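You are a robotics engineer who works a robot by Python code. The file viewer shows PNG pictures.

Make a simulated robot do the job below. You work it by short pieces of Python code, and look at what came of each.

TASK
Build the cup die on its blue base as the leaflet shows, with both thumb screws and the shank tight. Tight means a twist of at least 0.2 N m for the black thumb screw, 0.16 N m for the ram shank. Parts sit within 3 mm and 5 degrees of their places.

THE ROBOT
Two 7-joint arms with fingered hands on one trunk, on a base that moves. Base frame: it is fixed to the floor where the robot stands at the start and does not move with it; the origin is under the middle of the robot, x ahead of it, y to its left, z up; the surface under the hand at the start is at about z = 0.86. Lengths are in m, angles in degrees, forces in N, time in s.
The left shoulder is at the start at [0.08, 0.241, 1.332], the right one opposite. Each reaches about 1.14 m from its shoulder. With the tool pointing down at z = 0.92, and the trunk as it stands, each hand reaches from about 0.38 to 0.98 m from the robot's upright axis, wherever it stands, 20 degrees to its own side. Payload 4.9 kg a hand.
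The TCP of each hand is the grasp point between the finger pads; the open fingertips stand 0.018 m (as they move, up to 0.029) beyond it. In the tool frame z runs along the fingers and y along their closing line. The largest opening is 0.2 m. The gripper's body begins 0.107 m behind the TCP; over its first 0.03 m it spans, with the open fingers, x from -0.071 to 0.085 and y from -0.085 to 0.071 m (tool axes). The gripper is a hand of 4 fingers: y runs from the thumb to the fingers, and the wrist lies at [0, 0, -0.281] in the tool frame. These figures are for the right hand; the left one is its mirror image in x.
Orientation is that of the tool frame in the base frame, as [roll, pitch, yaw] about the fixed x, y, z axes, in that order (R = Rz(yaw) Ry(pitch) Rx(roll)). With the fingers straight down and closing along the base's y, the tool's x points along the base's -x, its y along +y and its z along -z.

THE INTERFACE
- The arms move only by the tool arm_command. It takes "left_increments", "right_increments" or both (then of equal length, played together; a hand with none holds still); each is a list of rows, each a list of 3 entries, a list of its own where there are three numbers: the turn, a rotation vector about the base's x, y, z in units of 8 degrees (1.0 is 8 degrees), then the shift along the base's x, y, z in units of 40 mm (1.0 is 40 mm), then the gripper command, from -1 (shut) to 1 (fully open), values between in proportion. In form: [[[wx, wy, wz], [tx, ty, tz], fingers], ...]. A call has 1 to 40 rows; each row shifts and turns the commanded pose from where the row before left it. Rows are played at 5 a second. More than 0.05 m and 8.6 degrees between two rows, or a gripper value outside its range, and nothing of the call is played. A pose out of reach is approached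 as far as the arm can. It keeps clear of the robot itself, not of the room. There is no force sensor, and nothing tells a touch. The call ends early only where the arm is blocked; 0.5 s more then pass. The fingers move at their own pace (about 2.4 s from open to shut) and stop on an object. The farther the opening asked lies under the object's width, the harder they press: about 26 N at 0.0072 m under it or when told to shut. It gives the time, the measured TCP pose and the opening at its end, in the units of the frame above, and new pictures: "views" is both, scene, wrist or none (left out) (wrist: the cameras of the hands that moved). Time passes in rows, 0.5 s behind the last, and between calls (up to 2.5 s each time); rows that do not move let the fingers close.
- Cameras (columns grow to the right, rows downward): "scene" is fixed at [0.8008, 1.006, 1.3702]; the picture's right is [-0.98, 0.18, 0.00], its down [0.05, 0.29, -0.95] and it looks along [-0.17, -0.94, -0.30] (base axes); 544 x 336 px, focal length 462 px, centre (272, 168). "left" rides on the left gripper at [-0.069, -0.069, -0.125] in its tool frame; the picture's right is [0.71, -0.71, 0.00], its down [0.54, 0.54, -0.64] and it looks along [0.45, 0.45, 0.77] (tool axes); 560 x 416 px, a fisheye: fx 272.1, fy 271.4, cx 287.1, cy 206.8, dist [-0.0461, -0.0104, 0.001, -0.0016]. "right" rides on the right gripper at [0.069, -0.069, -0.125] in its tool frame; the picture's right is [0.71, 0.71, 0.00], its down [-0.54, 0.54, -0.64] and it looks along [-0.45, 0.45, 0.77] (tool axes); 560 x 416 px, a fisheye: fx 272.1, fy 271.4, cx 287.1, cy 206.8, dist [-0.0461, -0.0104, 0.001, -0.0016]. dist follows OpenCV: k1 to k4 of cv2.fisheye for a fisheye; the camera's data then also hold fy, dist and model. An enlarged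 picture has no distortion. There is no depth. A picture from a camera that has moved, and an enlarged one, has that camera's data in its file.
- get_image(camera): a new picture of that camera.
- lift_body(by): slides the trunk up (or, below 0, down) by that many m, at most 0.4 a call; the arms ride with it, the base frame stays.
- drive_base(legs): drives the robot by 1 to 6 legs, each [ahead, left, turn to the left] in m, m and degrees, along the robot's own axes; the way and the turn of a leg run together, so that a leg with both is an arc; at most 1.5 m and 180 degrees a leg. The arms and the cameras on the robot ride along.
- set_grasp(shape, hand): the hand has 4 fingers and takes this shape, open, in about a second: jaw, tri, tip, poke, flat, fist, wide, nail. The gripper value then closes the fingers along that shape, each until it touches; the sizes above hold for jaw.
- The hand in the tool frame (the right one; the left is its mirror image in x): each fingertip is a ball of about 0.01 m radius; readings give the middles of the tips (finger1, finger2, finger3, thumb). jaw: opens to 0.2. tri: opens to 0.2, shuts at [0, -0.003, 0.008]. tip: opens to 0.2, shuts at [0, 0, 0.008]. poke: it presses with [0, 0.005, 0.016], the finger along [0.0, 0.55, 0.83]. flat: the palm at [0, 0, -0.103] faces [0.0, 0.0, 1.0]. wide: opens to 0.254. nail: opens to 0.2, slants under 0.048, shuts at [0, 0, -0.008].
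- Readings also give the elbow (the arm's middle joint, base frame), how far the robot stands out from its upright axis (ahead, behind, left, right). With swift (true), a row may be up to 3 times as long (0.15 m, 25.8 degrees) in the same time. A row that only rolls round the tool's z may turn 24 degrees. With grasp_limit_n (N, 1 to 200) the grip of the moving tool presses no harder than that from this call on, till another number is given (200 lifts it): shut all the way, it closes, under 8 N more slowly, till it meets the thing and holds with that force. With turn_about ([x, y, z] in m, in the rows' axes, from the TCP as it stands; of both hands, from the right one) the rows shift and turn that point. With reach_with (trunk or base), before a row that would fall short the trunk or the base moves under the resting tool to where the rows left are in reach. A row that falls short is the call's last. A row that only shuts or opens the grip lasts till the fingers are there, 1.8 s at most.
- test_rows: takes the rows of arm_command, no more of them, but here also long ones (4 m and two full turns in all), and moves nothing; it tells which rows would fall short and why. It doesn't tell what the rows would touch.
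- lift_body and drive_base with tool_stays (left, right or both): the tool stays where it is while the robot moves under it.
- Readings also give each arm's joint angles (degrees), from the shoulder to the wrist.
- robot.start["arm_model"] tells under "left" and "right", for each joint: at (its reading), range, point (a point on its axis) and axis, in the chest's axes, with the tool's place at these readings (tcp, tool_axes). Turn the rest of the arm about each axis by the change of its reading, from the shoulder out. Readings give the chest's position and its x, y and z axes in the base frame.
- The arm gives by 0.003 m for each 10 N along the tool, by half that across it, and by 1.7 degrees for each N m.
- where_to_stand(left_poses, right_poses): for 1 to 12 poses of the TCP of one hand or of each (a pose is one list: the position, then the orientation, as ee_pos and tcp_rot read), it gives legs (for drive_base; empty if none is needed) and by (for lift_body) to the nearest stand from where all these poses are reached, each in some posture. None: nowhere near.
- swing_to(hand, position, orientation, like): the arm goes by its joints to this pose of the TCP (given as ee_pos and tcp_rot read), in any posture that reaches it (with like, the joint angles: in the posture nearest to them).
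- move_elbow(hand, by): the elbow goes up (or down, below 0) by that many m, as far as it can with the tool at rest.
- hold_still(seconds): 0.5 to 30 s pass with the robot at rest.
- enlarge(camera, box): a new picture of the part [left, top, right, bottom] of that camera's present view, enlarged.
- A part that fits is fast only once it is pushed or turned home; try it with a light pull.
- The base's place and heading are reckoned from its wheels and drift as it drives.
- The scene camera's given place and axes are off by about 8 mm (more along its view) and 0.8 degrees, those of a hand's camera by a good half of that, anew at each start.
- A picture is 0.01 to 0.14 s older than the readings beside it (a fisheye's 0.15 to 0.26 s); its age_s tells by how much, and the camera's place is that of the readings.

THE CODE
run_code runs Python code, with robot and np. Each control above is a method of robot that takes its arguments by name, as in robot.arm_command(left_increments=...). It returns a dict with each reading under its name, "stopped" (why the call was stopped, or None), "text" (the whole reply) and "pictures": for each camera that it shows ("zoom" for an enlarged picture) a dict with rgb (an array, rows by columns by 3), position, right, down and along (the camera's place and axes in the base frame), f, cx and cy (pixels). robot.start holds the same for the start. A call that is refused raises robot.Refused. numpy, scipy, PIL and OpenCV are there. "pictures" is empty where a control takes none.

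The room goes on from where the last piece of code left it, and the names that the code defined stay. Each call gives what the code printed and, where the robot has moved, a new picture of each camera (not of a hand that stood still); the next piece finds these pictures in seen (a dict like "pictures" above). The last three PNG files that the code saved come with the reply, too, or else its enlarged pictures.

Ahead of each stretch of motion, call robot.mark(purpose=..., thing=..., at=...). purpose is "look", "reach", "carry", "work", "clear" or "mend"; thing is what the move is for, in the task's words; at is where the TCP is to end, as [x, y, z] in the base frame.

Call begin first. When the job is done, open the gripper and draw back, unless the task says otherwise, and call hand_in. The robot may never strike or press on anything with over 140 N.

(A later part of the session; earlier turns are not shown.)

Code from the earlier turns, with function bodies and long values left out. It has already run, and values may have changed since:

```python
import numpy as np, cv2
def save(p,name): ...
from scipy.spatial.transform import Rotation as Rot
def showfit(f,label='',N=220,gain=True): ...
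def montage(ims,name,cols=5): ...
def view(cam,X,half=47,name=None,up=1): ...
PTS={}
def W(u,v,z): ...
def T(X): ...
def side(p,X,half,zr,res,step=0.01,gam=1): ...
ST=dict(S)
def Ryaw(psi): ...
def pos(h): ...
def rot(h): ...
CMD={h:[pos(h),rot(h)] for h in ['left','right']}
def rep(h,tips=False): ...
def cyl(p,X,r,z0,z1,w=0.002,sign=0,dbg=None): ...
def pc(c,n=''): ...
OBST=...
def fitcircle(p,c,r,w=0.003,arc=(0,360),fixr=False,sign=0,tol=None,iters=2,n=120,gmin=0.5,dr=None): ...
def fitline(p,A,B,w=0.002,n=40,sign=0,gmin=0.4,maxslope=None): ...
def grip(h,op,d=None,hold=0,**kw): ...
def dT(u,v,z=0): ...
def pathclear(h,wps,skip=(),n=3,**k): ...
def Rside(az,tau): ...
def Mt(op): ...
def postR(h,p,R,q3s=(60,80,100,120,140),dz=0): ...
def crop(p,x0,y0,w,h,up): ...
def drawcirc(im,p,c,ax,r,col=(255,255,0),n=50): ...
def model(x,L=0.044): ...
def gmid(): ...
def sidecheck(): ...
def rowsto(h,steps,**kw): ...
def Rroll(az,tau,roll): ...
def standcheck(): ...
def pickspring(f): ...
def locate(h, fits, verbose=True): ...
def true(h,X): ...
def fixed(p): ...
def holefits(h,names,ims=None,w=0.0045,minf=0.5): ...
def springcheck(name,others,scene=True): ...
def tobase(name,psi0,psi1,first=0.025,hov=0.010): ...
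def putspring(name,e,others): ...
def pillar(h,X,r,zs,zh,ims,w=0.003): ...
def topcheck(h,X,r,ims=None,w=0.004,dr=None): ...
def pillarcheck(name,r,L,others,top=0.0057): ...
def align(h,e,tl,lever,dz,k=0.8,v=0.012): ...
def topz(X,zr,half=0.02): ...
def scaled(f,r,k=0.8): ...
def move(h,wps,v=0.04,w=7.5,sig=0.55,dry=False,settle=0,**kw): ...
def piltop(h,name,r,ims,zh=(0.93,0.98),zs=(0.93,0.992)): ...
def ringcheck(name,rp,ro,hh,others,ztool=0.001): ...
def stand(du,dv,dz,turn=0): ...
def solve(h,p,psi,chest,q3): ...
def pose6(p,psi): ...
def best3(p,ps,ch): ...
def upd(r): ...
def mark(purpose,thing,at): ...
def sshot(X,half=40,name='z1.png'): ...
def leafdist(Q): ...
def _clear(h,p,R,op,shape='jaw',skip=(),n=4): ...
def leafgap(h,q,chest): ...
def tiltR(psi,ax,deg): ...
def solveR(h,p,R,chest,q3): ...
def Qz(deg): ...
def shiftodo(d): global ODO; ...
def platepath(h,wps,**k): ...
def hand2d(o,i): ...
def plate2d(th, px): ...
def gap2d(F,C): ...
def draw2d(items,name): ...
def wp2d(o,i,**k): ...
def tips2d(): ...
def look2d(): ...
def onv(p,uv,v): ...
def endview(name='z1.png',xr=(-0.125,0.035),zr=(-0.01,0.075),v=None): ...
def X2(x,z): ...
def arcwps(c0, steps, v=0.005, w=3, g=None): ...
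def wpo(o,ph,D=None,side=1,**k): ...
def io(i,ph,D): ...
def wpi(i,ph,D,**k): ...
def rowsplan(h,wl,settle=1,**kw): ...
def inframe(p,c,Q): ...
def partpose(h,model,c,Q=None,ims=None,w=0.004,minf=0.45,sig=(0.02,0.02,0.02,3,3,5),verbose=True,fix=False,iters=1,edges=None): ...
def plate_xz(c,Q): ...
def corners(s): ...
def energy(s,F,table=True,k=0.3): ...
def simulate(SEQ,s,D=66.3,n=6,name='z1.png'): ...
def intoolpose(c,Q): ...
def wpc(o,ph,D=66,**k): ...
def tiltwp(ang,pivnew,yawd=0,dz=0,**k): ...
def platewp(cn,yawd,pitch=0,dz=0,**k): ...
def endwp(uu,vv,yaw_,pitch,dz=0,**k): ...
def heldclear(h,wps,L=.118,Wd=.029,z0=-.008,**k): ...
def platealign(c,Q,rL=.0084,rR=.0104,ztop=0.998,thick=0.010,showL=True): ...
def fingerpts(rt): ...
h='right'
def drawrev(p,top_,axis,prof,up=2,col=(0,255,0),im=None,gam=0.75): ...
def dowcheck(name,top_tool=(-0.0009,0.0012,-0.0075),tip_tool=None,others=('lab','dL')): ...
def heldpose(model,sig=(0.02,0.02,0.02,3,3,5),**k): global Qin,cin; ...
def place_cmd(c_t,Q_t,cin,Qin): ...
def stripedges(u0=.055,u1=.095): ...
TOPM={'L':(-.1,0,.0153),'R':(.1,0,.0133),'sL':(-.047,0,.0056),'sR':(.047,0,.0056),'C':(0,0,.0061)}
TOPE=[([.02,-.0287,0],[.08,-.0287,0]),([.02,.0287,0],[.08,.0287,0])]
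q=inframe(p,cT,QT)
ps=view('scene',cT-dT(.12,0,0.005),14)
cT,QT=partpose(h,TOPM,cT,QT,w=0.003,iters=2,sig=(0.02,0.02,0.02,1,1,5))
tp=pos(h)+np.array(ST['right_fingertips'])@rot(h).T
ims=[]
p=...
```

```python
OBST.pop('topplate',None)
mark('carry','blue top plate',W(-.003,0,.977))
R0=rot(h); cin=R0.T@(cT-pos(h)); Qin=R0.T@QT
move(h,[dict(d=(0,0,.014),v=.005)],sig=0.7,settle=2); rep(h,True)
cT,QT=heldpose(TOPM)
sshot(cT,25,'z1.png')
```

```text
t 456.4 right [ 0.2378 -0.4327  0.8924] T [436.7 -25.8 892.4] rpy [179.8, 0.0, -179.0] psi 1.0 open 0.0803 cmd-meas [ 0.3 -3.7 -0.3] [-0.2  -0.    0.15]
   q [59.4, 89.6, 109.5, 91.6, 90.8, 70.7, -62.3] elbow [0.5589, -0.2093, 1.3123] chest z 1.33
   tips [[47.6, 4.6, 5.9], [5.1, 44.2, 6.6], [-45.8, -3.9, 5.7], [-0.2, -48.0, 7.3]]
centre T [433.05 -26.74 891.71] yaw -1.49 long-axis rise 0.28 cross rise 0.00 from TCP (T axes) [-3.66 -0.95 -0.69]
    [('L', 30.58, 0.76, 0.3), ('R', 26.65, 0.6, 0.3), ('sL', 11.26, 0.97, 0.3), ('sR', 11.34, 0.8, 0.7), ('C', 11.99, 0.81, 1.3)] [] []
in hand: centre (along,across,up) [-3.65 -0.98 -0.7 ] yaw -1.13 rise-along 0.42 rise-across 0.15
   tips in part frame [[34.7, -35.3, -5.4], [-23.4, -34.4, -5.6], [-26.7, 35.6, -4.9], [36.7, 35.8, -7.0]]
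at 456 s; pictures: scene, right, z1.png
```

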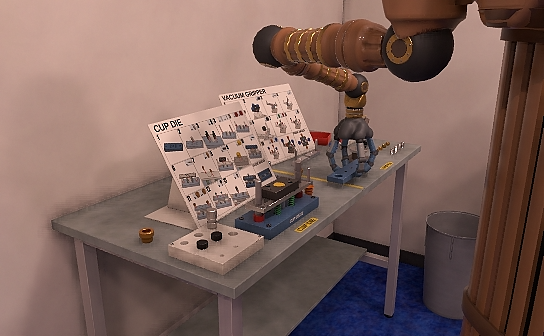

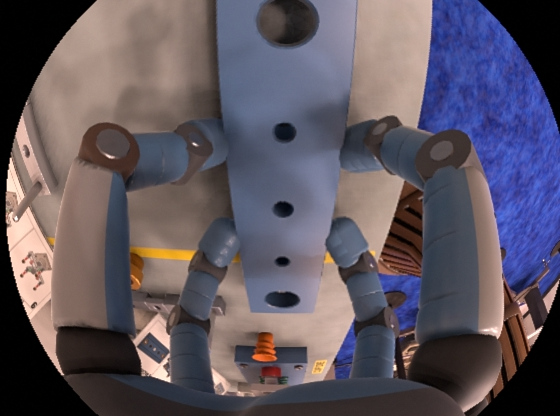

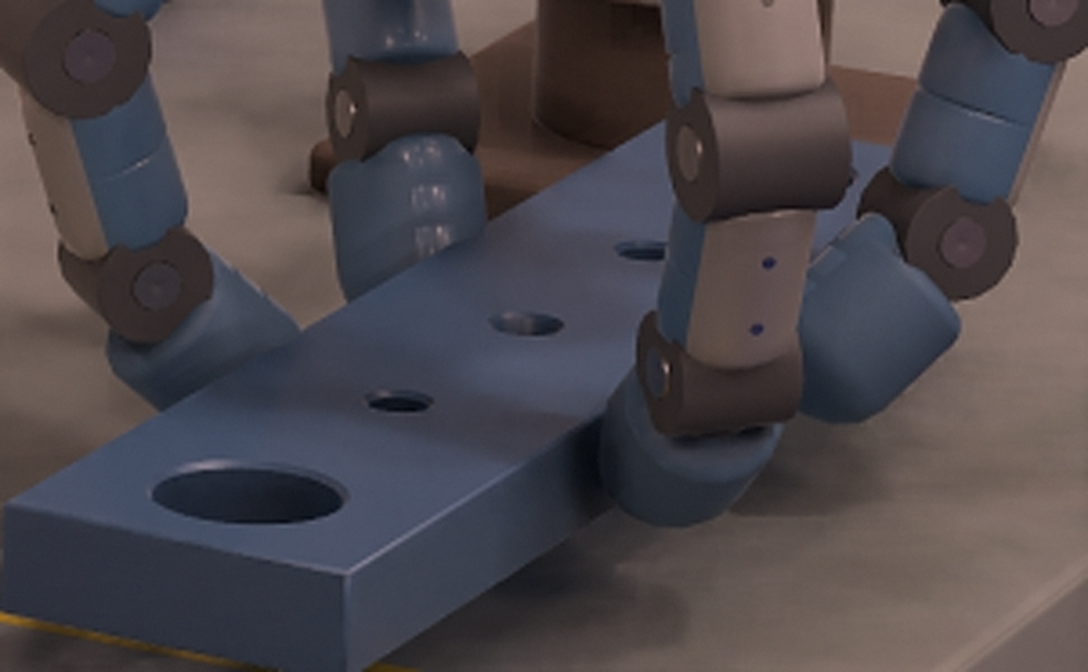

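```python
wps=[dict(d=dT(-.006,0,.016),turn=-179.2)]
pathclear(h,wps,n=3,w=7.8,sig=.9); heldclear(h,wps,L=.13,Wd=.029,z0=-.018,w=7.8,sig=.9)
move(h,wps+[dict(p=W(0,0,1.03))],w=7.8,sig=.9,dry=True)
move(h,wps,w=7.8,sig=.9,settle=1); rep(h,True)
cT,QT=heldpose(TOPM)
```

```text
clear [(13.1, 'table', 'f1'), (76.0, 'stand', 'th'), (81.7, 'disc', 'th')]
held [('stand', 3.5), ('table', 13.6), ('disc', 27.1), ('bar1', 27.5), ('bush2', 34.9)]
37 every row is in reach
t 462.3 right [ 0.2425 -0.429   0.9104] T [430.8 -24.9 910.4] rpy [-179.9, 0.2, 2.1] psi -177.9 open 0.0803 cmd-meas [-0.2 -3.  -2.3] [-0.09 -0.2  -0.15]
   q [58.0, 90.9, 108.6, 93.7, 90.2, 71.2, 116.1] elbow [0.5684, -0.2063, 1.3215] chest z 1.33
   tips [[46.8, 5.5, 6.7], [5.1, 44.2, 6.6], [-47.0, -4.5, 6.0], [-0.2, -48.0, 7.3]]
centre T [434.65 -24.1  909.49] yaw 179.52 long-axis rise 0.58 cross rise 0.36 from TCP (T axes) [ 3.86  0.84 -0.91]
    [('L', 30.61, 0.75, 0.3), ('R', 26.67, 0.6, 0.4), ('sL', 11.27, 0.72, 0.3), ('sR', 11.34, 0.72, 0.6), ('C', 11.99, 0.75, 1.5)] [] []
in hand: centre (along,across,up) [-3.87 -0.79 -0.91] yaw -1.21 rise-along 0.66 rise-across 0.15
   tips in part frame [[33.8, -35.5, -6.1], [-23.1, -34.6, -5.3], [-27.0, 36.6, -4.9], [36.8, 35.6, -6.9]]
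at 462 s; pictures: scene, right, 1575_zoom.png, 1576_zoom.png, 1577_zoom.png
```

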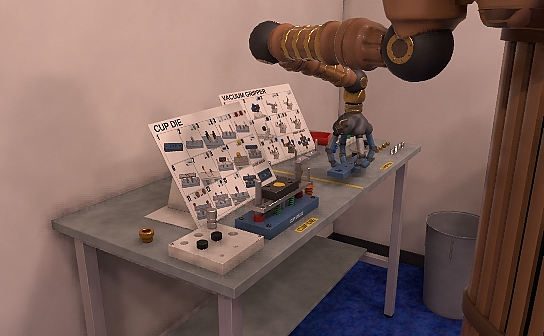

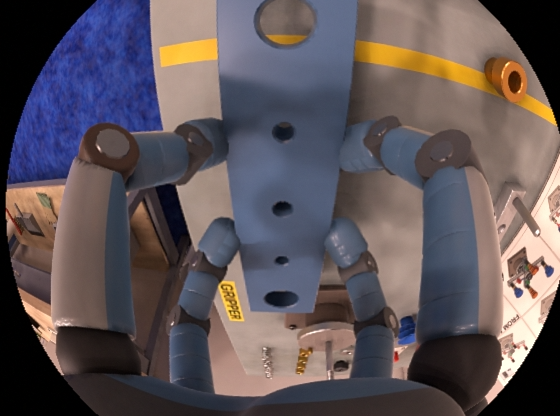

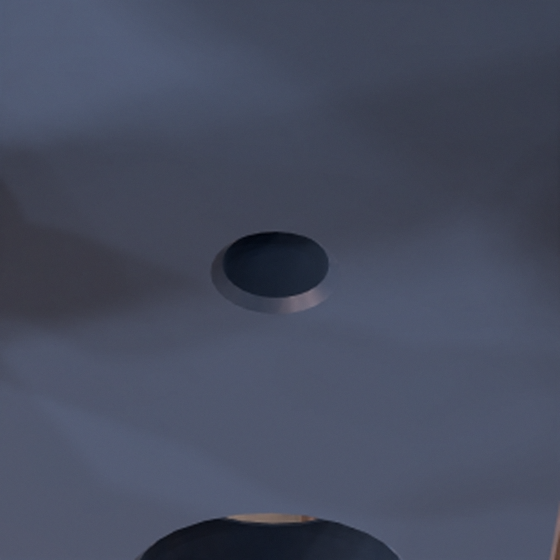

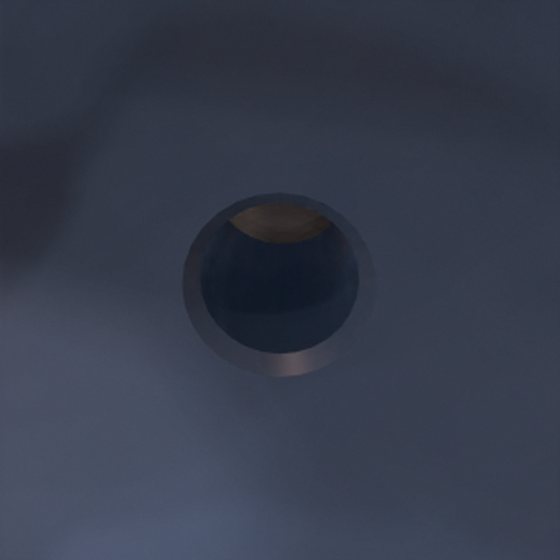

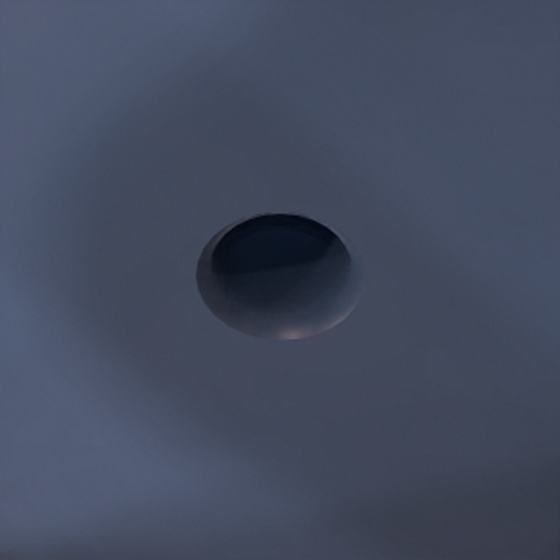

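```python
QT_t=Qz(180)
p1,R1=place_cmd(W(.0005,.0012,.998+.0175+.009),QT_t,cin,Qin)
print(T(p1),np.degrees(Rot.from_matrix(R1@CMD[h][1].T).as_rotvec()))
dd=np.array([-.0005,-.003,-.0018])
wps=[dict(p=W(.40,-.02,.985)),dict(p=W(.28,-.012,1.037),R=R1),dict(p=W(.03,0,1.037)),dict(p=p1+dd,v=.012)]
pathclear(h,wps,n=3,v=.025,sig=.7); heldclear(h,wps,L=.128,Wd=.029,z0=-.019,v=.025,sig=.7)
move(h,wps,v=.025,sig=.7,settle=2); rep(h,True)
cT,QT=heldpose(TOPM)
save(view(h,W(-.1,0,1.0),50),'z1.png')
sshot(W(0,0,1.0),40,'z2.png')
```

```text
[-3.36543713e-03  3.23780540e-04  1.02536359e+00] [-0.57735638  0.35140198  0.62780345]
clear [(21.9, 'pilR', 'f1'), (36.4, 'table', 'f1'), (46.7, 'block', 'th')]
held [('pilR', 6.6), ('pilL', 6.6), ('barpin1', 28.3), ('stand', 28.4), ('bar1', 32.0)]
t 468.7 right [ 0.5597 -0.1322  1.025 ] T [-2.900e+00 -2.000e-01  1.025e+03] rpy [179.6, 0.4, 2.4] psi -177.6 open 0.0803 cmd-meas [ 0.2 -3.  -1.4] [-0.16 -0.03  0.18]
   q [-3.5, 106.0, 101.7, 139.2, 88.0, 69.9, 133.6] elbow [0.7994, 0.1772, 1.4412] chest z 1.3266
   tips [[46.8, 5.8, 6.3], [3.6, 45.4, 5.7], [-47.0, -4.5, 6.0], [-0.2, -48.0, 7.3]]
centre T [9.70000e-01 7.50000e-01 1.02402e+03] yaw 179.80 long-axis rise 0.23 cross rise 0.14 from TCP (T axes) [ 3.87  0.93 -0.98]
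    [('L', 30.63, 0.77, 0.1), ('R', 26.63, 0.57, 0.2), ('sL', 11.25, 0.65, 0.0), ('sR', 11.34, 0.69, 0.2), ('C', 12.07, 0.69, 0.5)] [] []
in hand: centre (along,across,up) [-3.88 -0.86 -1.02] yaw -1.24 rise-along 0.79 rise-across 0.15
   tips in part frame [[33.6, -35.6, -5.7], [-25.0, -34.3, -4.2], [-27.0, 36.7, -4.7], [36.8, 35.7, -6.9]]
at 469 s; pictures: scene, right, z1.png, z2.png
```

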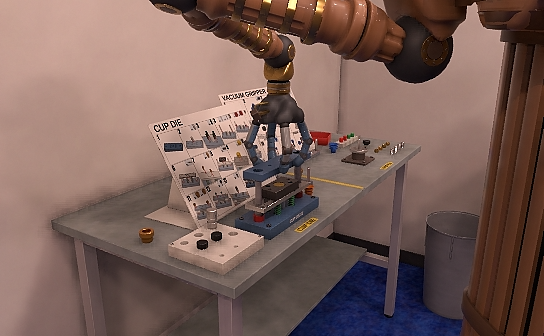

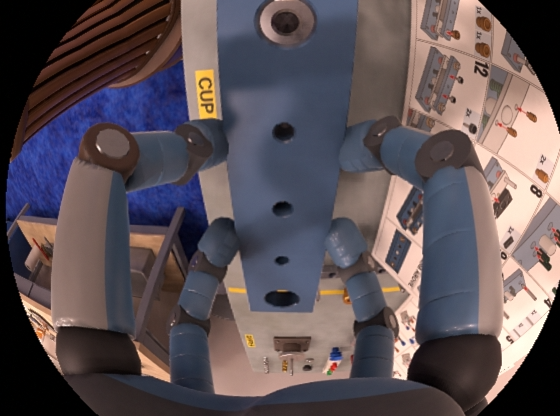

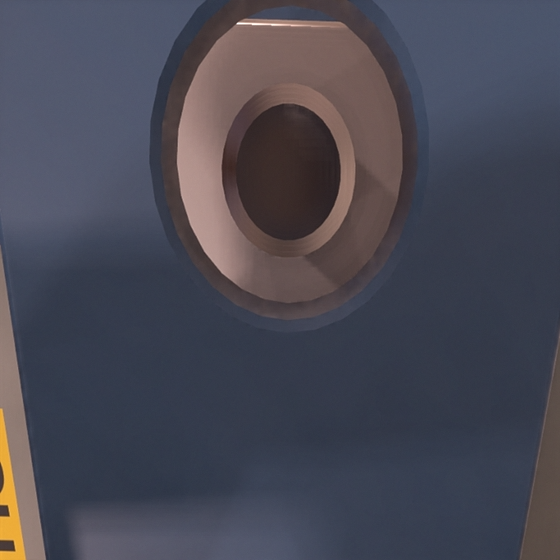

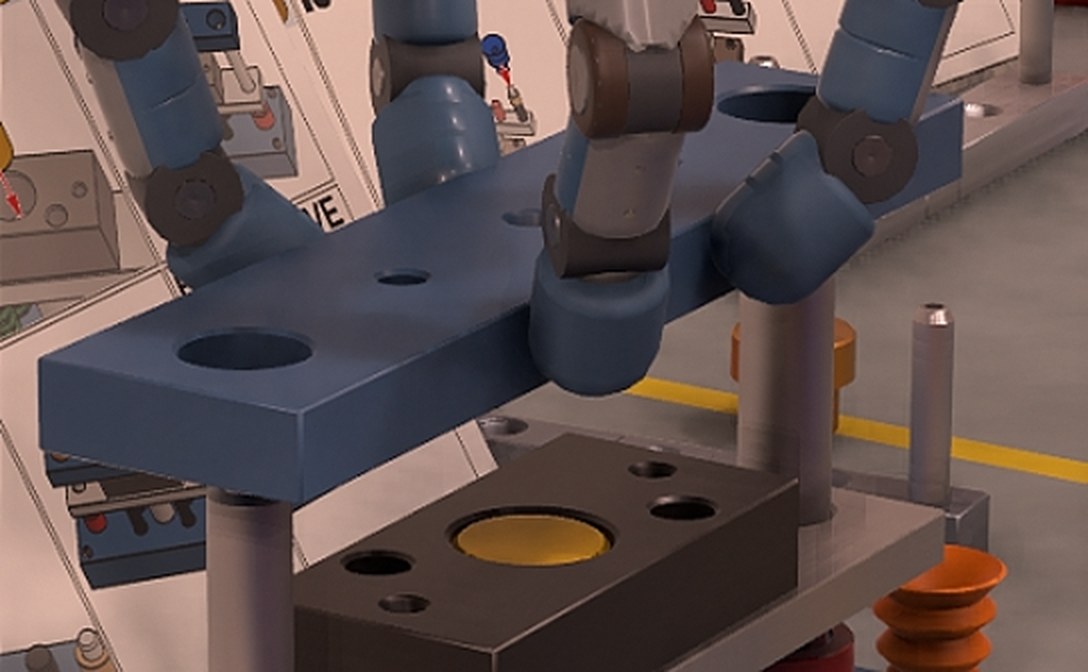

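```python
move(h,[dict(d=dT(-.0006,0,-.0445),v=.01)],sig=.6,settle=3); rep(h,True)
def topalign():
    global cT,QT
    cT,QT=heldpose({k:v for k,v in TOPM.items() if k!='L'},edges=TOPE)
    ims=[]; XL=W(-.1,0,.998); p=view(h,XL,40); f=fitcircle(p,XL,.0063,0.004,dr=0.0004); ims.append(showfit(f,'pilL',240))
    hl=cT+QT@[.1,0,0]; hr=cT+QT@[-.1,0,0]
    print('pilL',(T(f['c'])*1e3).round(2),round(f['r']*2e3,2),round(f['frac'],2),'hole-pillar L',((T(hl)-T(f['c']))[:2]*1e3).round(2))
    XR=W(.1,0,.998); p=view(h,XR,22); g=fitcircle(p,XR,.0083,0.005,dr=0.0005); ims.append(showfit(g,'pilR',240))
    print('pilR',(T(g['c'])*1e3).round(2),round(g['r']*2e3,2),round(g['frac'],2),'hole-pillar R',((T(hr)-T(g['c']))[:2]*1e3).round(2))
    ims.append(cv2.resize(view(h,W(.1,0,.985),22)['rgb'],(240,240)))
    montage(ims,'z1.png')
    a=[]
    for X in (hl,hr):
        ps=view('scene',X,12); a.append(side(ps,W(np.sign(T(X)[0])*.1,0,0),0.022,(0.968,1.004),0.00008,0.002,0.6))
    montage(a,'z2.png')
topalign()
```

```text
t 471.0 right [ 0.5614 -0.1311  0.9818] T [-4.900e+00  3.000e-01  9.818e+02] rpy [179.6, 0.4, 2.4] psi -177.6 open 0.0803 cmd-meas [-1.1 -3.7 -2.7] [-0.16 -0.03  0.18]
   q [-2.0, 102.7, 107.4, 138.6, 94.6, 68.6, 131.8] elbow [0.8065, 0.1673, 1.4139] chest z 1.3266
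   tips [[46.8, 5.8, 6.3], [3.6, 45.4, 5.7], [-47.0, -4.5, 6.0], [-0.2, -48.0, 7.3]]
centre T [-9.3000e-01  1.4900e+00  9.8097e+02] yaw 179.89 long-axis rise 0.10 cross rise -0.47 from TCP (T axes) [ 3.95  1.2  -0.83]
    [('R', 26.48, 0.81, 0.3), ('sL', 11.76, 0.5, 0.6), ('sR', 11.31, 0.71, 0.4), ('C', 12.07, 0.7, 0.8)] [0, 1] [-0.1 -0.4  0.5  0.4]
in hand: centre (along,across,up) [-3.96 -1.13 -0.86] yaw -1.14 rise-along 0.67 rise-across -0.46
   tips in part frame [[33.6, -35.3, -6.1], [-25.0, -34.0, -4.8], [-26.9, 37.1, -4.5], [37.0, 36.0, -6.6]]
pilL [-99.79   1.34 998.  ] 12.62 1.0 hole-pillar L [-1.14  0.34]
pilR [1.0094e+02 4.3000e-01 9.9800e+02] 16.42 0.47 hole-pillar R [-1.87  0.88]
at 471 s; pictures: scene, right, z1.png, z2.png
```

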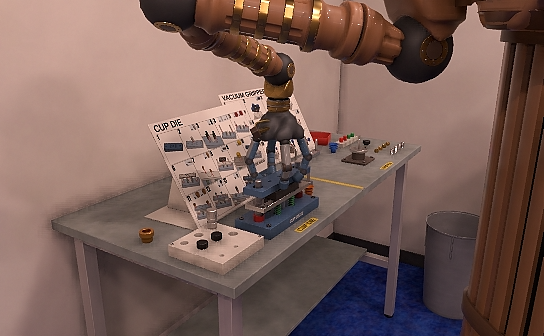

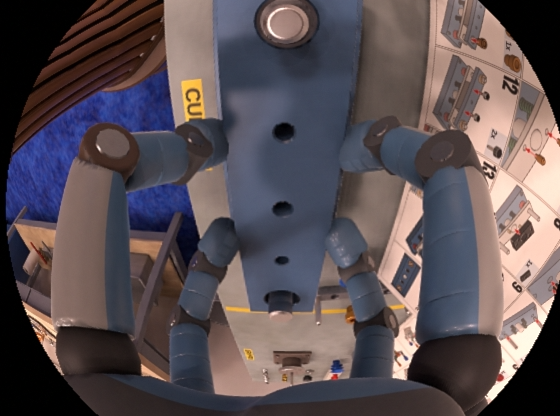

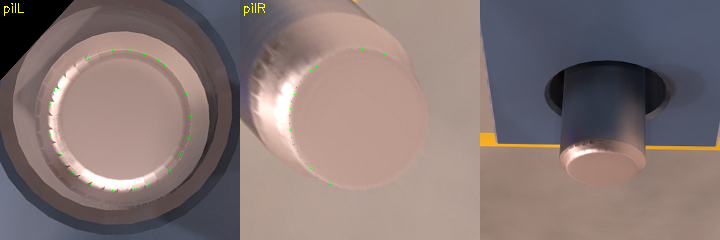

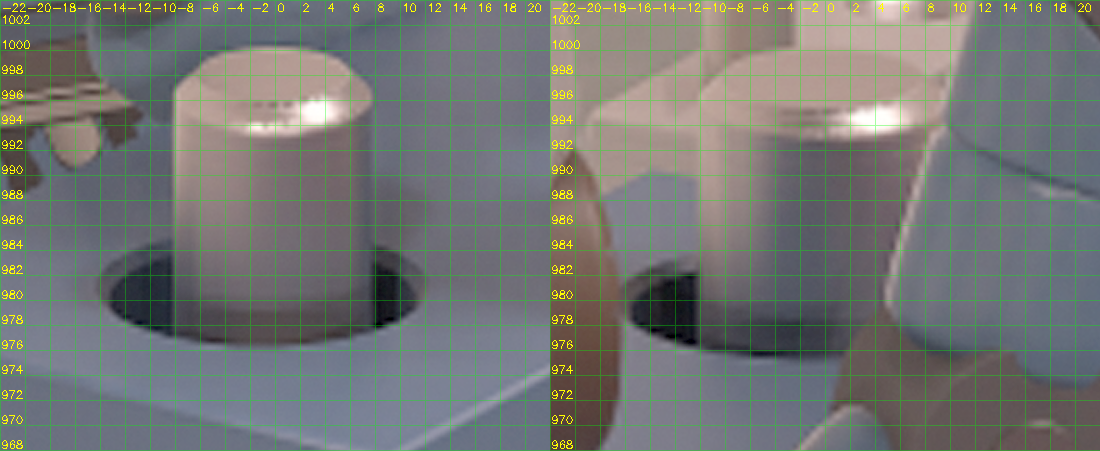

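```python
Rn=Rot.from_euler('z',-0.12,degrees=True).as_matrix()@CMD[h][1]
move(h,[dict(d=dT(.0009,-.0008,-.003),R=Rn,v=.003)],sig=.3,settle=3); rep(h)
topalign()
```

```text
t 472.5 right [ 0.5615 -0.1307  0.9783] T [-5.200e+00  1.000e-01  9.783e+02] rpy [179.6, 0.4, 2.4] psi -177.6 open 0.0803 cmd-meas [-2.4 -4.2 -2.2] [-0.16 -0.03  0.06]
   q [-1.7, 102.4, 107.9, 138.6, 95.2, 68.5, 131.4] elbow [0.8072, 0.1665, 1.4111] chest z 1.3266
centre T [-1.3200e+00  9.5000e-01  9.7739e+02] yaw 179.84 long-axis rise 0.21 cross rise -0.24 from TCP (T axes) [ 3.91  0.87 -0.91]
    [('R', 26.61, 0.81, 0.3), ('sL', 11.28, 0.64, 0.1), ('sR', 11.34, 0.72, 0.4), ('C', 12.03, 0.65, 0.6)] [0, 1] [-0.3 -0.3  0.2  0.3]
in hand: centre (along,across,up) [-3.92 -0.8  -0.95] yaw -1.20 rise-along 0.77 rise-across -0.22
   tips in part frame [[33.6, -35.7, -5.9], [-25.0, -34.4, -4.6], [-27.0, 36.7, -4.5], [36.9, 35.7, -6.7]]
pilL [-101.22    2.14  998.  ] 12.64 1.0 hole-pillar L [-0.1  -0.91]
pilR [ 99.56   1.34 998.  ] 16.41 0.53 hole-pillar R [-0.88 -0.67]
at 473 s; pictures: scene, right, z1.png, z2.png
```

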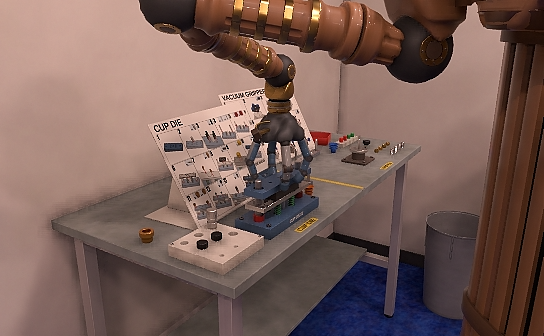

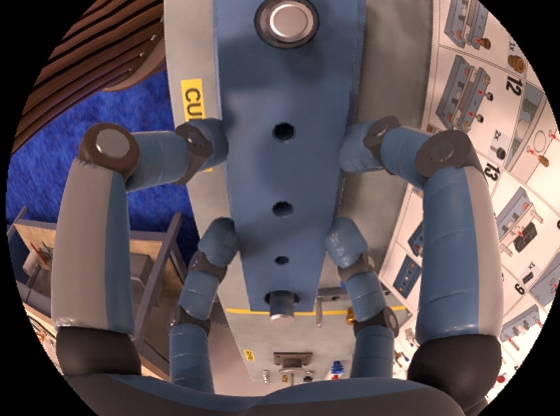

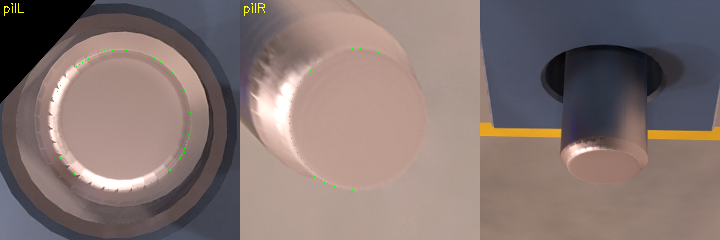

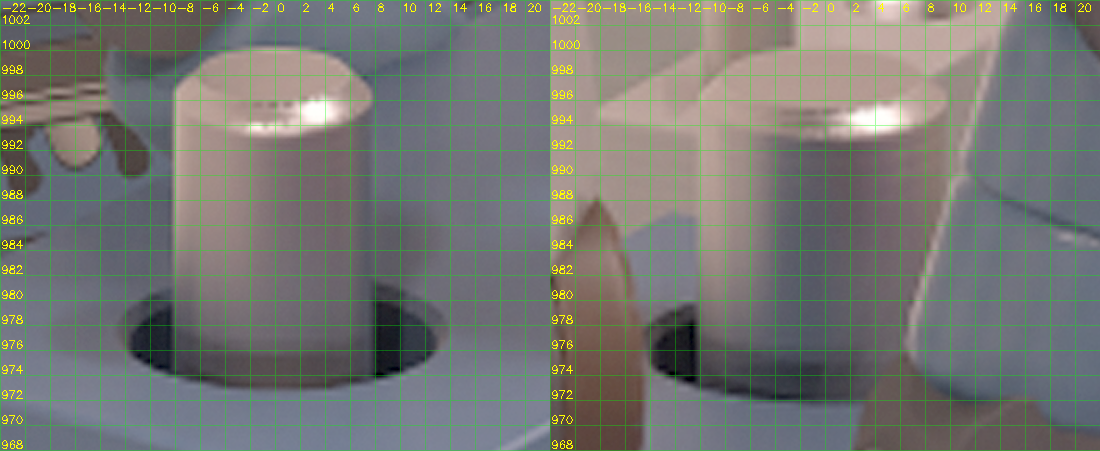

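```python
rowsto(h,[(dT(.0001,.0006,-.0008),.05),(dT(0,0,-.0012),.05),(dT(0,0,-.0006),.05),((0,0,0),.05),((0,0,0),.05)]); rep(h,True)
topalign()
```

```text
t 473.9 right [ 0.561  -0.1318  0.9769] T [-4.100e+00  5.000e-01  9.769e+02] rpy [179.2, 0.4, 2.5] psi -177.5 open 0.0713 cmd-meas [-1.5 -3.6 -3.4] [ 0.24 -0.02 -0.05]
   q [-1.8, 102.2, 108.1, 138.6, 95.8, 68.3, 131.2] elbow [0.8085, 0.1686, 1.4108] chest z 1.3265
   tips [[41.0, 11.3, 4.7], [8.4, 39.9, 5.4], [-38.1, -10.1, 3.7], [0.0, -40.4, 5.9]]
centre T [-5.0000e-02  2.1100e+00  9.7558e+02] yaw 176.60 long-axis rise -0.19 cross rise 0.81 from TCP (T axes) [ 4.04  1.63 -1.32]
    [('R', 25.59, 0.82, 0.2), ('sL', 11.61, 0.61, 0.3), ('sR', 11.14, 0.71, 0.3), ('C', 12.13, 0.62, 0.5)] [0, 1] [-0.1  0.   0.2  0.2]
in hand: centre (along,across,up) [-4.06 -1.54 -1.39] yaw -4.54 rise-along 0.64 rise-across 1.16
   tips in part frame [[27.7, -33.4, -2.9], [-15.6, -34.0, -3.1], [-18.5, 34.2, -2.8], [30.1, 32.5, -5.5]]
pilL [-100.19    3.74  998.  ] 12.57 1.0 hole-pillar L [0.31 4.3 ]
pilR [100.04   1.1  998.  ] 16.36 0.47 hole-pillar R [-0.27 -4.92]
at 474 s; pictures: scene, right, z1.png, z2.png
```

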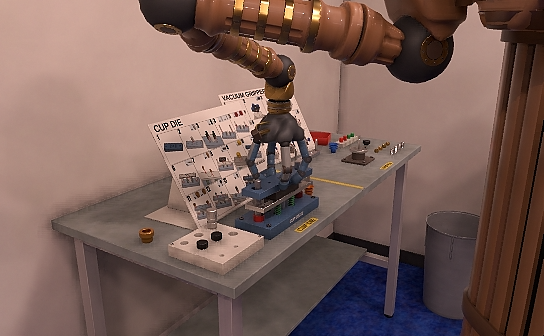

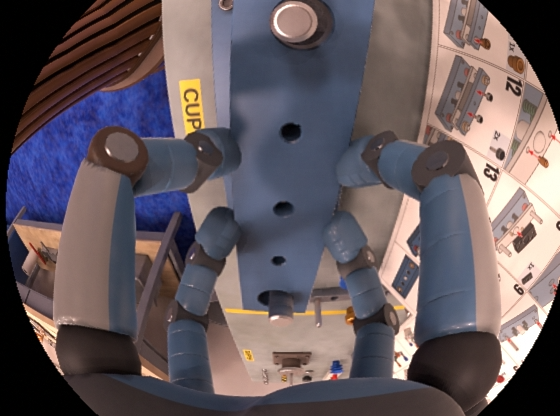

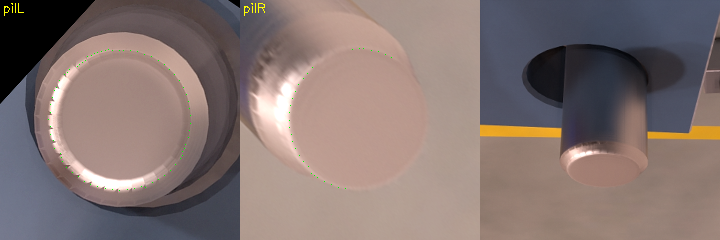

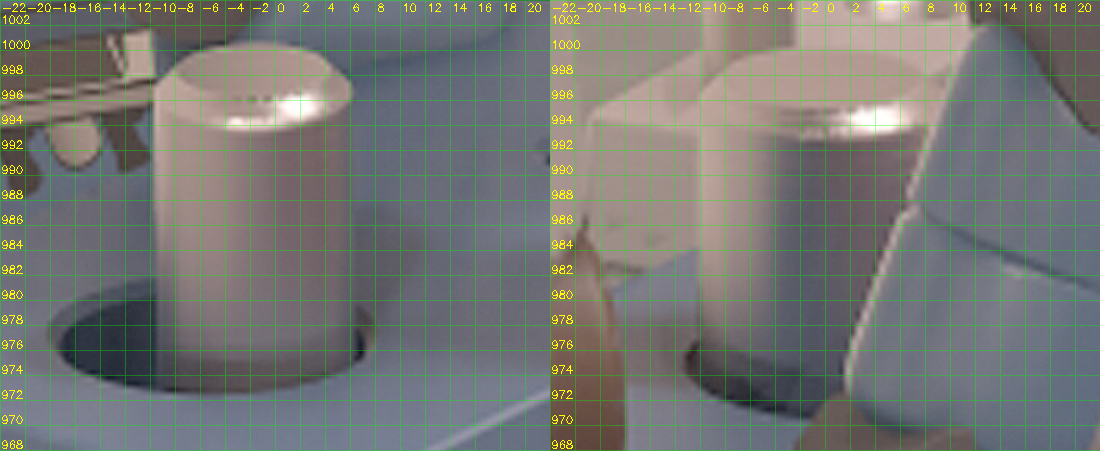

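```python
mark('mend','blue top plate',pos(h))
r=grip(h,0.05,hold=3,grasp_limit_n=6); rep(h,True)
topalign()
```

```text
t 475.2 right [ 0.562  -0.1308  0.978 ] T [-5.50e+00  5.00e-01  9.78e+02] rpy [179.3, 0.3, 2.3] psi -177.7 open 0.0701 cmd-meas [-2.5 -4.6 -4.5] [0.13 0.08 0.16]
   q [-1.7, 102.3, 108.0, 138.5, 95.6, 68.4, 131.4] elbow [0.8052, 0.1653, 1.4081] chest z 1.3265
   tips [[41.0, 9.7, 6.1], [7.3, 40.4, 5.8], [-39.9, -8.7, 6.0], [-0.4, -42.1, 6.8]]
centre T [ -1.79   1.74 975.95] yaw 176.58 long-axis rise 0.00 cross rise -0.41 from TCP (T axes) [ 3.72  1.22 -2.05]
    [('R', 26.65, 0.82, 0.3), ('sL', 11.21, 0.68, 0.4), ('sR', 11.34, 0.72, 0.4), ('C', 11.65, 0.65, 1.2)] [0, 1] [-0.6 -0.3  0.4  0.5]
in hand: centre (along,across,up) [-3.71 -1.15 -2.11] yaw -4.36 rise-along 0.69 rise-across -0.07
   tips in part frame [[28.4, -32.6, -4.4], [-17.2, -34.0, -3.5], [-21.0, 34.0, -3.6], [30.7, 33.6, -5.0]]
pilL [-101.81    3.36  998.  ] 12.64 1.0 hole-pillar L [0.2  4.34]
pilR [9.881e+01 9.300e-01 9.980e+02] 16.43 0.49 hole-pillar R [-0.77 -5.15]
at 475 s; pictures: scene, z1.png, z2.png
```

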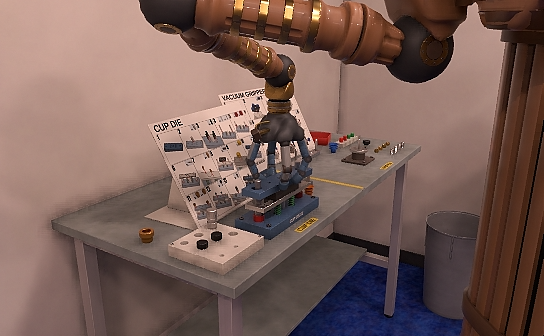

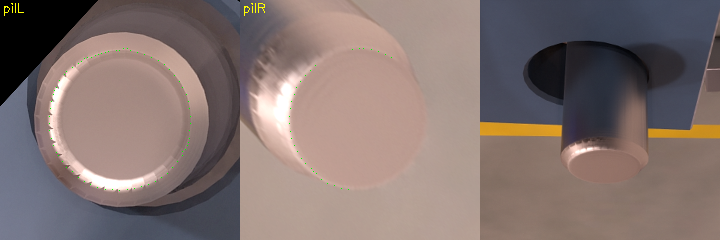

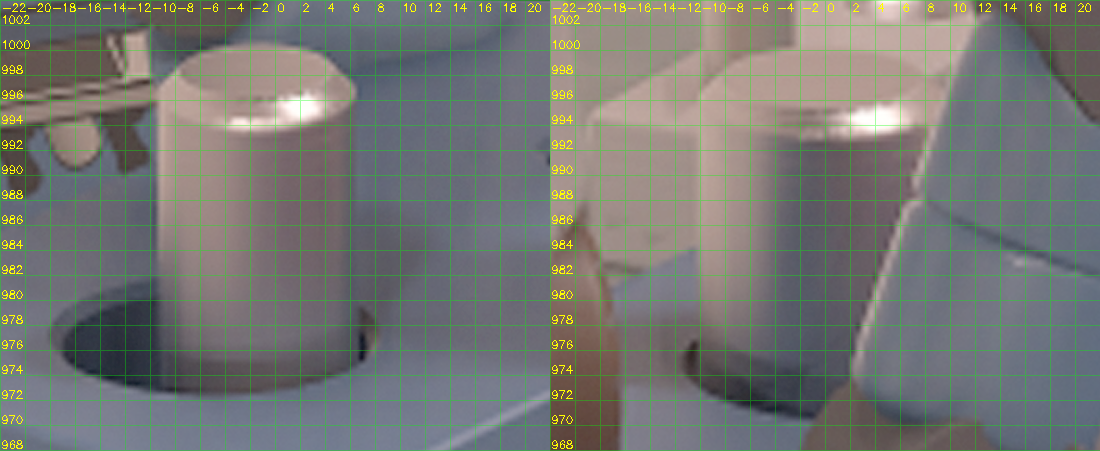

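```python
r=grip(h,0.102,hold=1); rep(h,True)
r=upd(robot.get_image(camera='right'))
def topalign(w=0.004):
    global cT,QT
    cT,QT=partpose(h,{k:v for k,v in TOPM.items() if k!='L'},cT,QT,iters=3,w=w,sig=(0.02,0.02,0.02,.4,.4,5),edges=TOPE); intoolpose(cT,QT)
    ims=[]; XL=W(-.1,.001,.998); p=view(h,XL,40); f=fitcircle(p,XL,.0063,0.004,dr=0.0004); ims.append(showfit(f,'pilL',240))
    hl=cT+QT@[.1,0,0]; hr=cT+QT@[-.1,0,0]
    print('pilL',(T(f['c'])*1e3).round(2),round(f['r']*2e3,2),round(f['frac'],2),'hole-pillar L',((T(hl)-T(f['c']))[:2]*1e3).round(2))
    XR=W(.1,0,.998); p=view(h,XR,22); g=fitcircle(p,XR,.0083,0.005,dr=0.0005); ims.append(showfit(g,'pilR',240))
    print('pilR',(T(g['c'])*1e3).round(2),round(g['r']*2e3,2),round(g['frac'],2),'hole-pillar R',((T(hr)-T(g['c']))[:2]*1e3).round(2))
    ims.append(cv2.resize(view(h,W(.1,0,.985),22)['rgb'],(240,240))); ims.append(cv2.resize(view(h,W(-.1,0,.985),45)['rgb'],(240,240)))
    montage(ims,'z1.png')
    a=[]
    for X in (hl,hr):
        ps=view('scene',X,12); a.append(side(ps,W(np.sign(T(X)[0])*.1,0,0),0.022,(0.964,1.004),0.00008,0.002,0.6))
    montage(a,'z2.png')
topalign(0.006)
```

```text
t 476.7 right [ 0.562  -0.1308  0.9752] T [-5.500e+00  5.000e-01  9.752e+02] rpy [179.3, 0.4, 2.4] psi -177.6 open 0.1015 cmd-meas [-2.5 -4.6 -1.7] [ 0.14 -0.02  0.06]
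   q [-1.7, 102.0, 108.3, 138.5, 96.0, 68.3, 131.2] elbow [0.8078, 0.1652, 1.4088] chest z 1.3264
   tips [[59.7, -0.1, 6.7], [-0.6, 59.4, 8.3], [-60.9, 0.4, 8.7], [-0.3, -61.1, 7.8]]
centre T [ -1.99   2.09 976.08] yaw 176.64 long-axis rise -0.03 cross rise -0.40 from TCP (T axes) [3.52 1.57 0.88]
    [('R', 26.6, 0.82, 0.3), ('sL', 11.27, 0.63, 0.2), ('sR', 11.33, 0.72, 0.5), ('C', 12.0, 0.64, 0.6)] [0, 1] [-0.4 -0.2  0.5  0.4]
in hand: centre (along,across,up) [-3.56 -1.51  0.82] yaw -4.39 rise-along 0.73 rise-across -0.12
   tips in part frame [[48.7, -37.0, -8.2], [-35.8, -42.9, -8.8], [-43.2, 41.1, -8.9], [42.9, 48.4, -9.1]]
pilL [-102.04    3.64  998.  ] 12.65 0.97 hole-pillar L [0.22 4.3 ]
pilR [ 98.76   1.31 998.  ] 16.41 0.5 hole-pillar R [-0.92 -5.07]
at 477 s; pictures: scene, right, z1.png, z2.png
```

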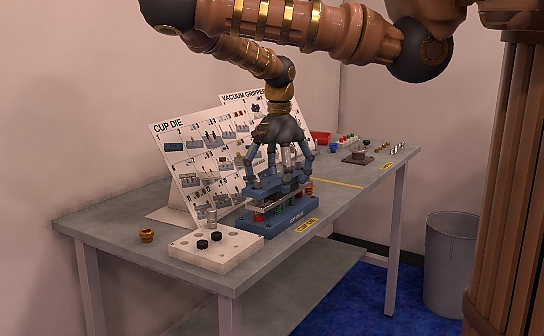

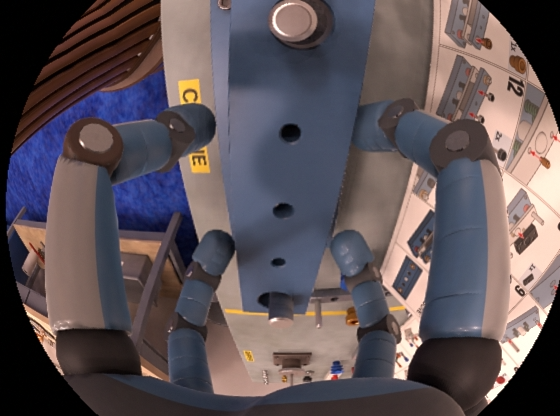

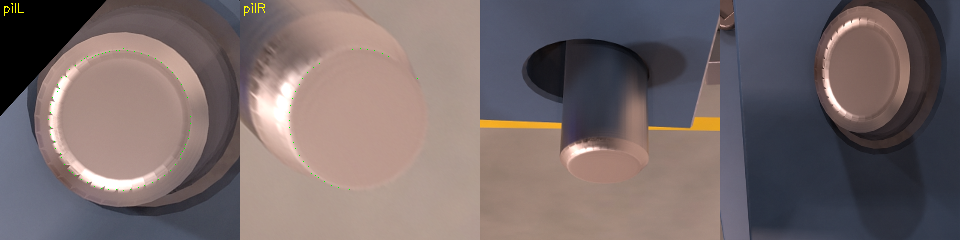

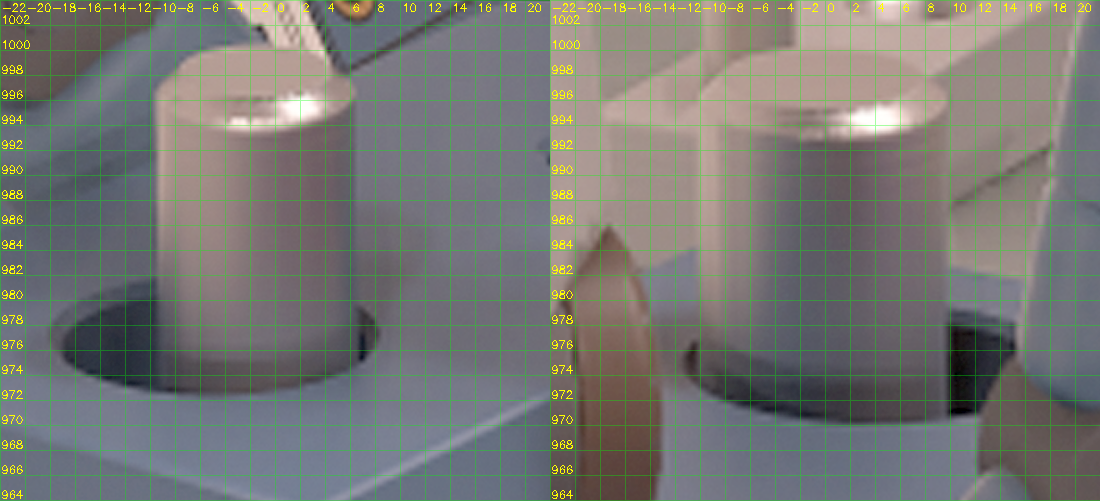

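```python
Rn=Ryaw(-178.75)
move(h,[dict(d=dT(.001,.001,0),R=Rn)],sig=.2)
r=grip(h,0.074,hold=2,grasp_limit_n=6); rep(h,True)
topalign(0.007)
```

```text
t 478.8 right [ 0.5587 -0.134   0.9774] T [-9.000e-01  3.000e-01  9.774e+02] rpy [-180.0, 0.2, 1.5] psi -178.5 open 0.0771 cmd-meas [ 0.8 -2.8 -3.9] [ 0.   -0.2  -0.25]
   q [-1.0, 102.4, 108.0, 138.0, 94.9, 68.8, 132.3] elbow [0.8058, 0.16, 1.41] chest z 1.3274
   tips [[48.4, 4.2, 7.0], [2.8, 44.4, 6.9], [-45.5, -4.0, 6.6], [-0.2, -44.6, 6.7]]
centre T [ -2.6    2.06 974.79] yaw 176.77 long-axis rise 0.05 cross rise -0.32 from TCP (T axes) [-1.69  1.72 -2.61]
    [('R', 26.64, 0.67, 0.2), ('sL', 11.25, 0.68, 0.4), ('sR', 11.34, 0.71, 0.4), ('C', 11.72, 0.66, 1.0)] [1] [0.1 0.3]
in hand: centre (along,across,up) [ 1.69 -1.73 -2.6 ] yaw -3.36 rise-along 0.20 rise-across -0.45
   tips in part frame [[31.6, -33.6, -4.8], [-29.2, -33.4, -4.5], [-33.1, 34.9, -3.6], [27.7, 35.1, -3.9]]
pilL [-100.82    4.84  998.  ] 12.51 0.8 hole-pillar L [-1.62  2.85]
pilR [ 9.801e+01 -6.000e-02  9.980e+02] 16.02 0.48 hole-pillar R [-0.77 -3.52]
at 479 s; pictures: scene, right, z1.png, z2.png
```

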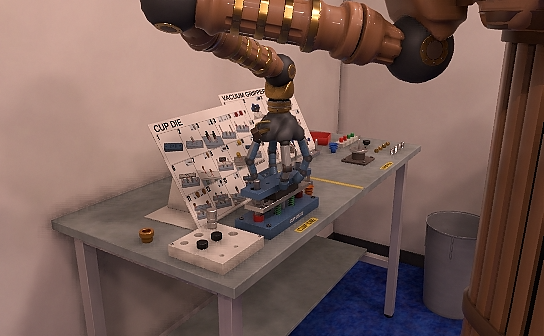

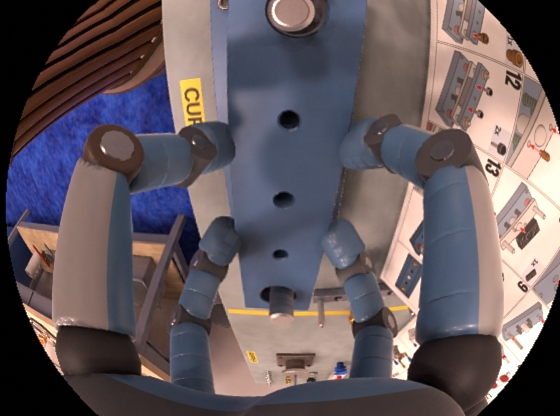

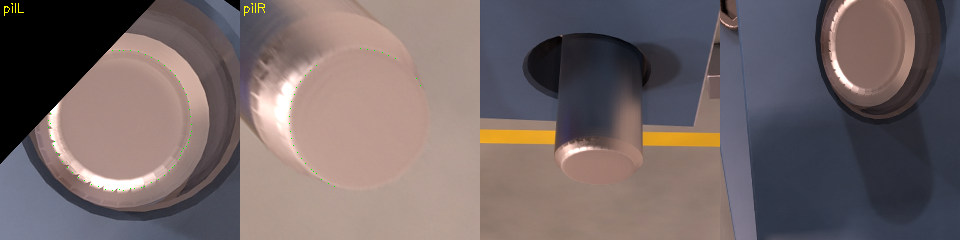

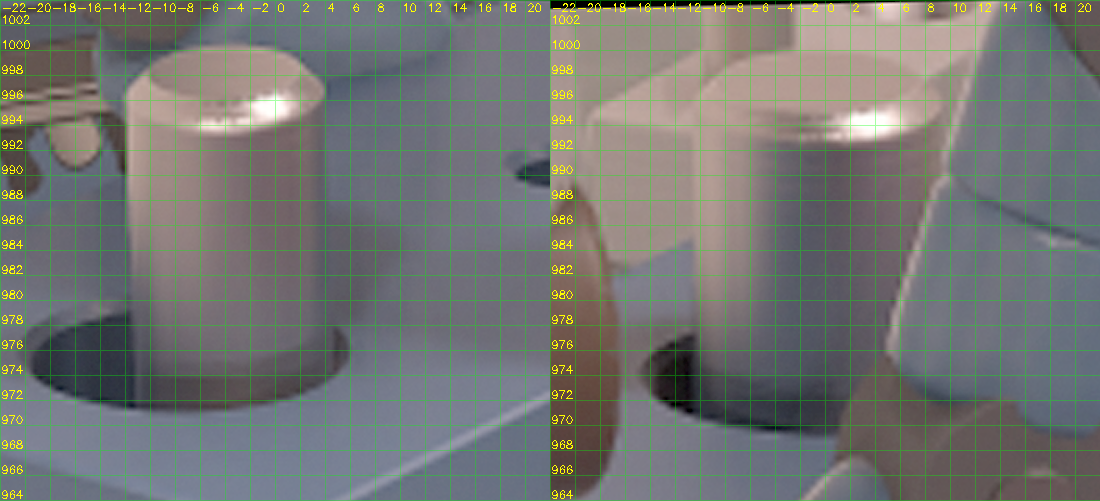

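```python
sshot(W(0,0,.94),48,'z1.png')
sshot(W(-.09,0,.94),26,'z2.png')
p=view(h,W(-.07,0,.95),120); save(cv2.resize(p['rgb'],None,fx=1.8,fy=1.8,interpolation=cv2.INTER_CUBIC),'z3.png')
for nm,X,r_,zs in(('L',PTS['hL'],.008,((.909,.92),(.937,.955),(.98,.993))),('R',PTS['hR'],.01,((.98,.993),))):
    for z0,z1 in zs:
        pc(cyl(view('scene',np.r_[X[:2],(z0+z1)/2],14),X,r_,z0,z1,0.005),nm+' %.3f'%z0)
```

```text
L 0.909 lat [1.43 1.46] dia [20.22 21.97] dDist -262.00 frac [0.6, 0.7] a_T [ 0.56 -0.83]
L 0.937 lat [-1.71 -2.28] dia [15.94 15.69] dDist 12.75 frac [0.57, 0.53] a_T [ 0.56 -0.83]
L 0.980 lat [-3.92 -4.12] dia [14.65 15.25] dDist 76.16 frac [1.0, 0.9] a_T [ 0.56 -0.83]
R 0.980 lat [-2.13 -0.25] dia [16.04 20.28] dDist 127.10 frac [1.0, 0.93] a_T [ 0.49 -0.87]
at 479 s; pictures: z1.png, z2.png, z3.png
```

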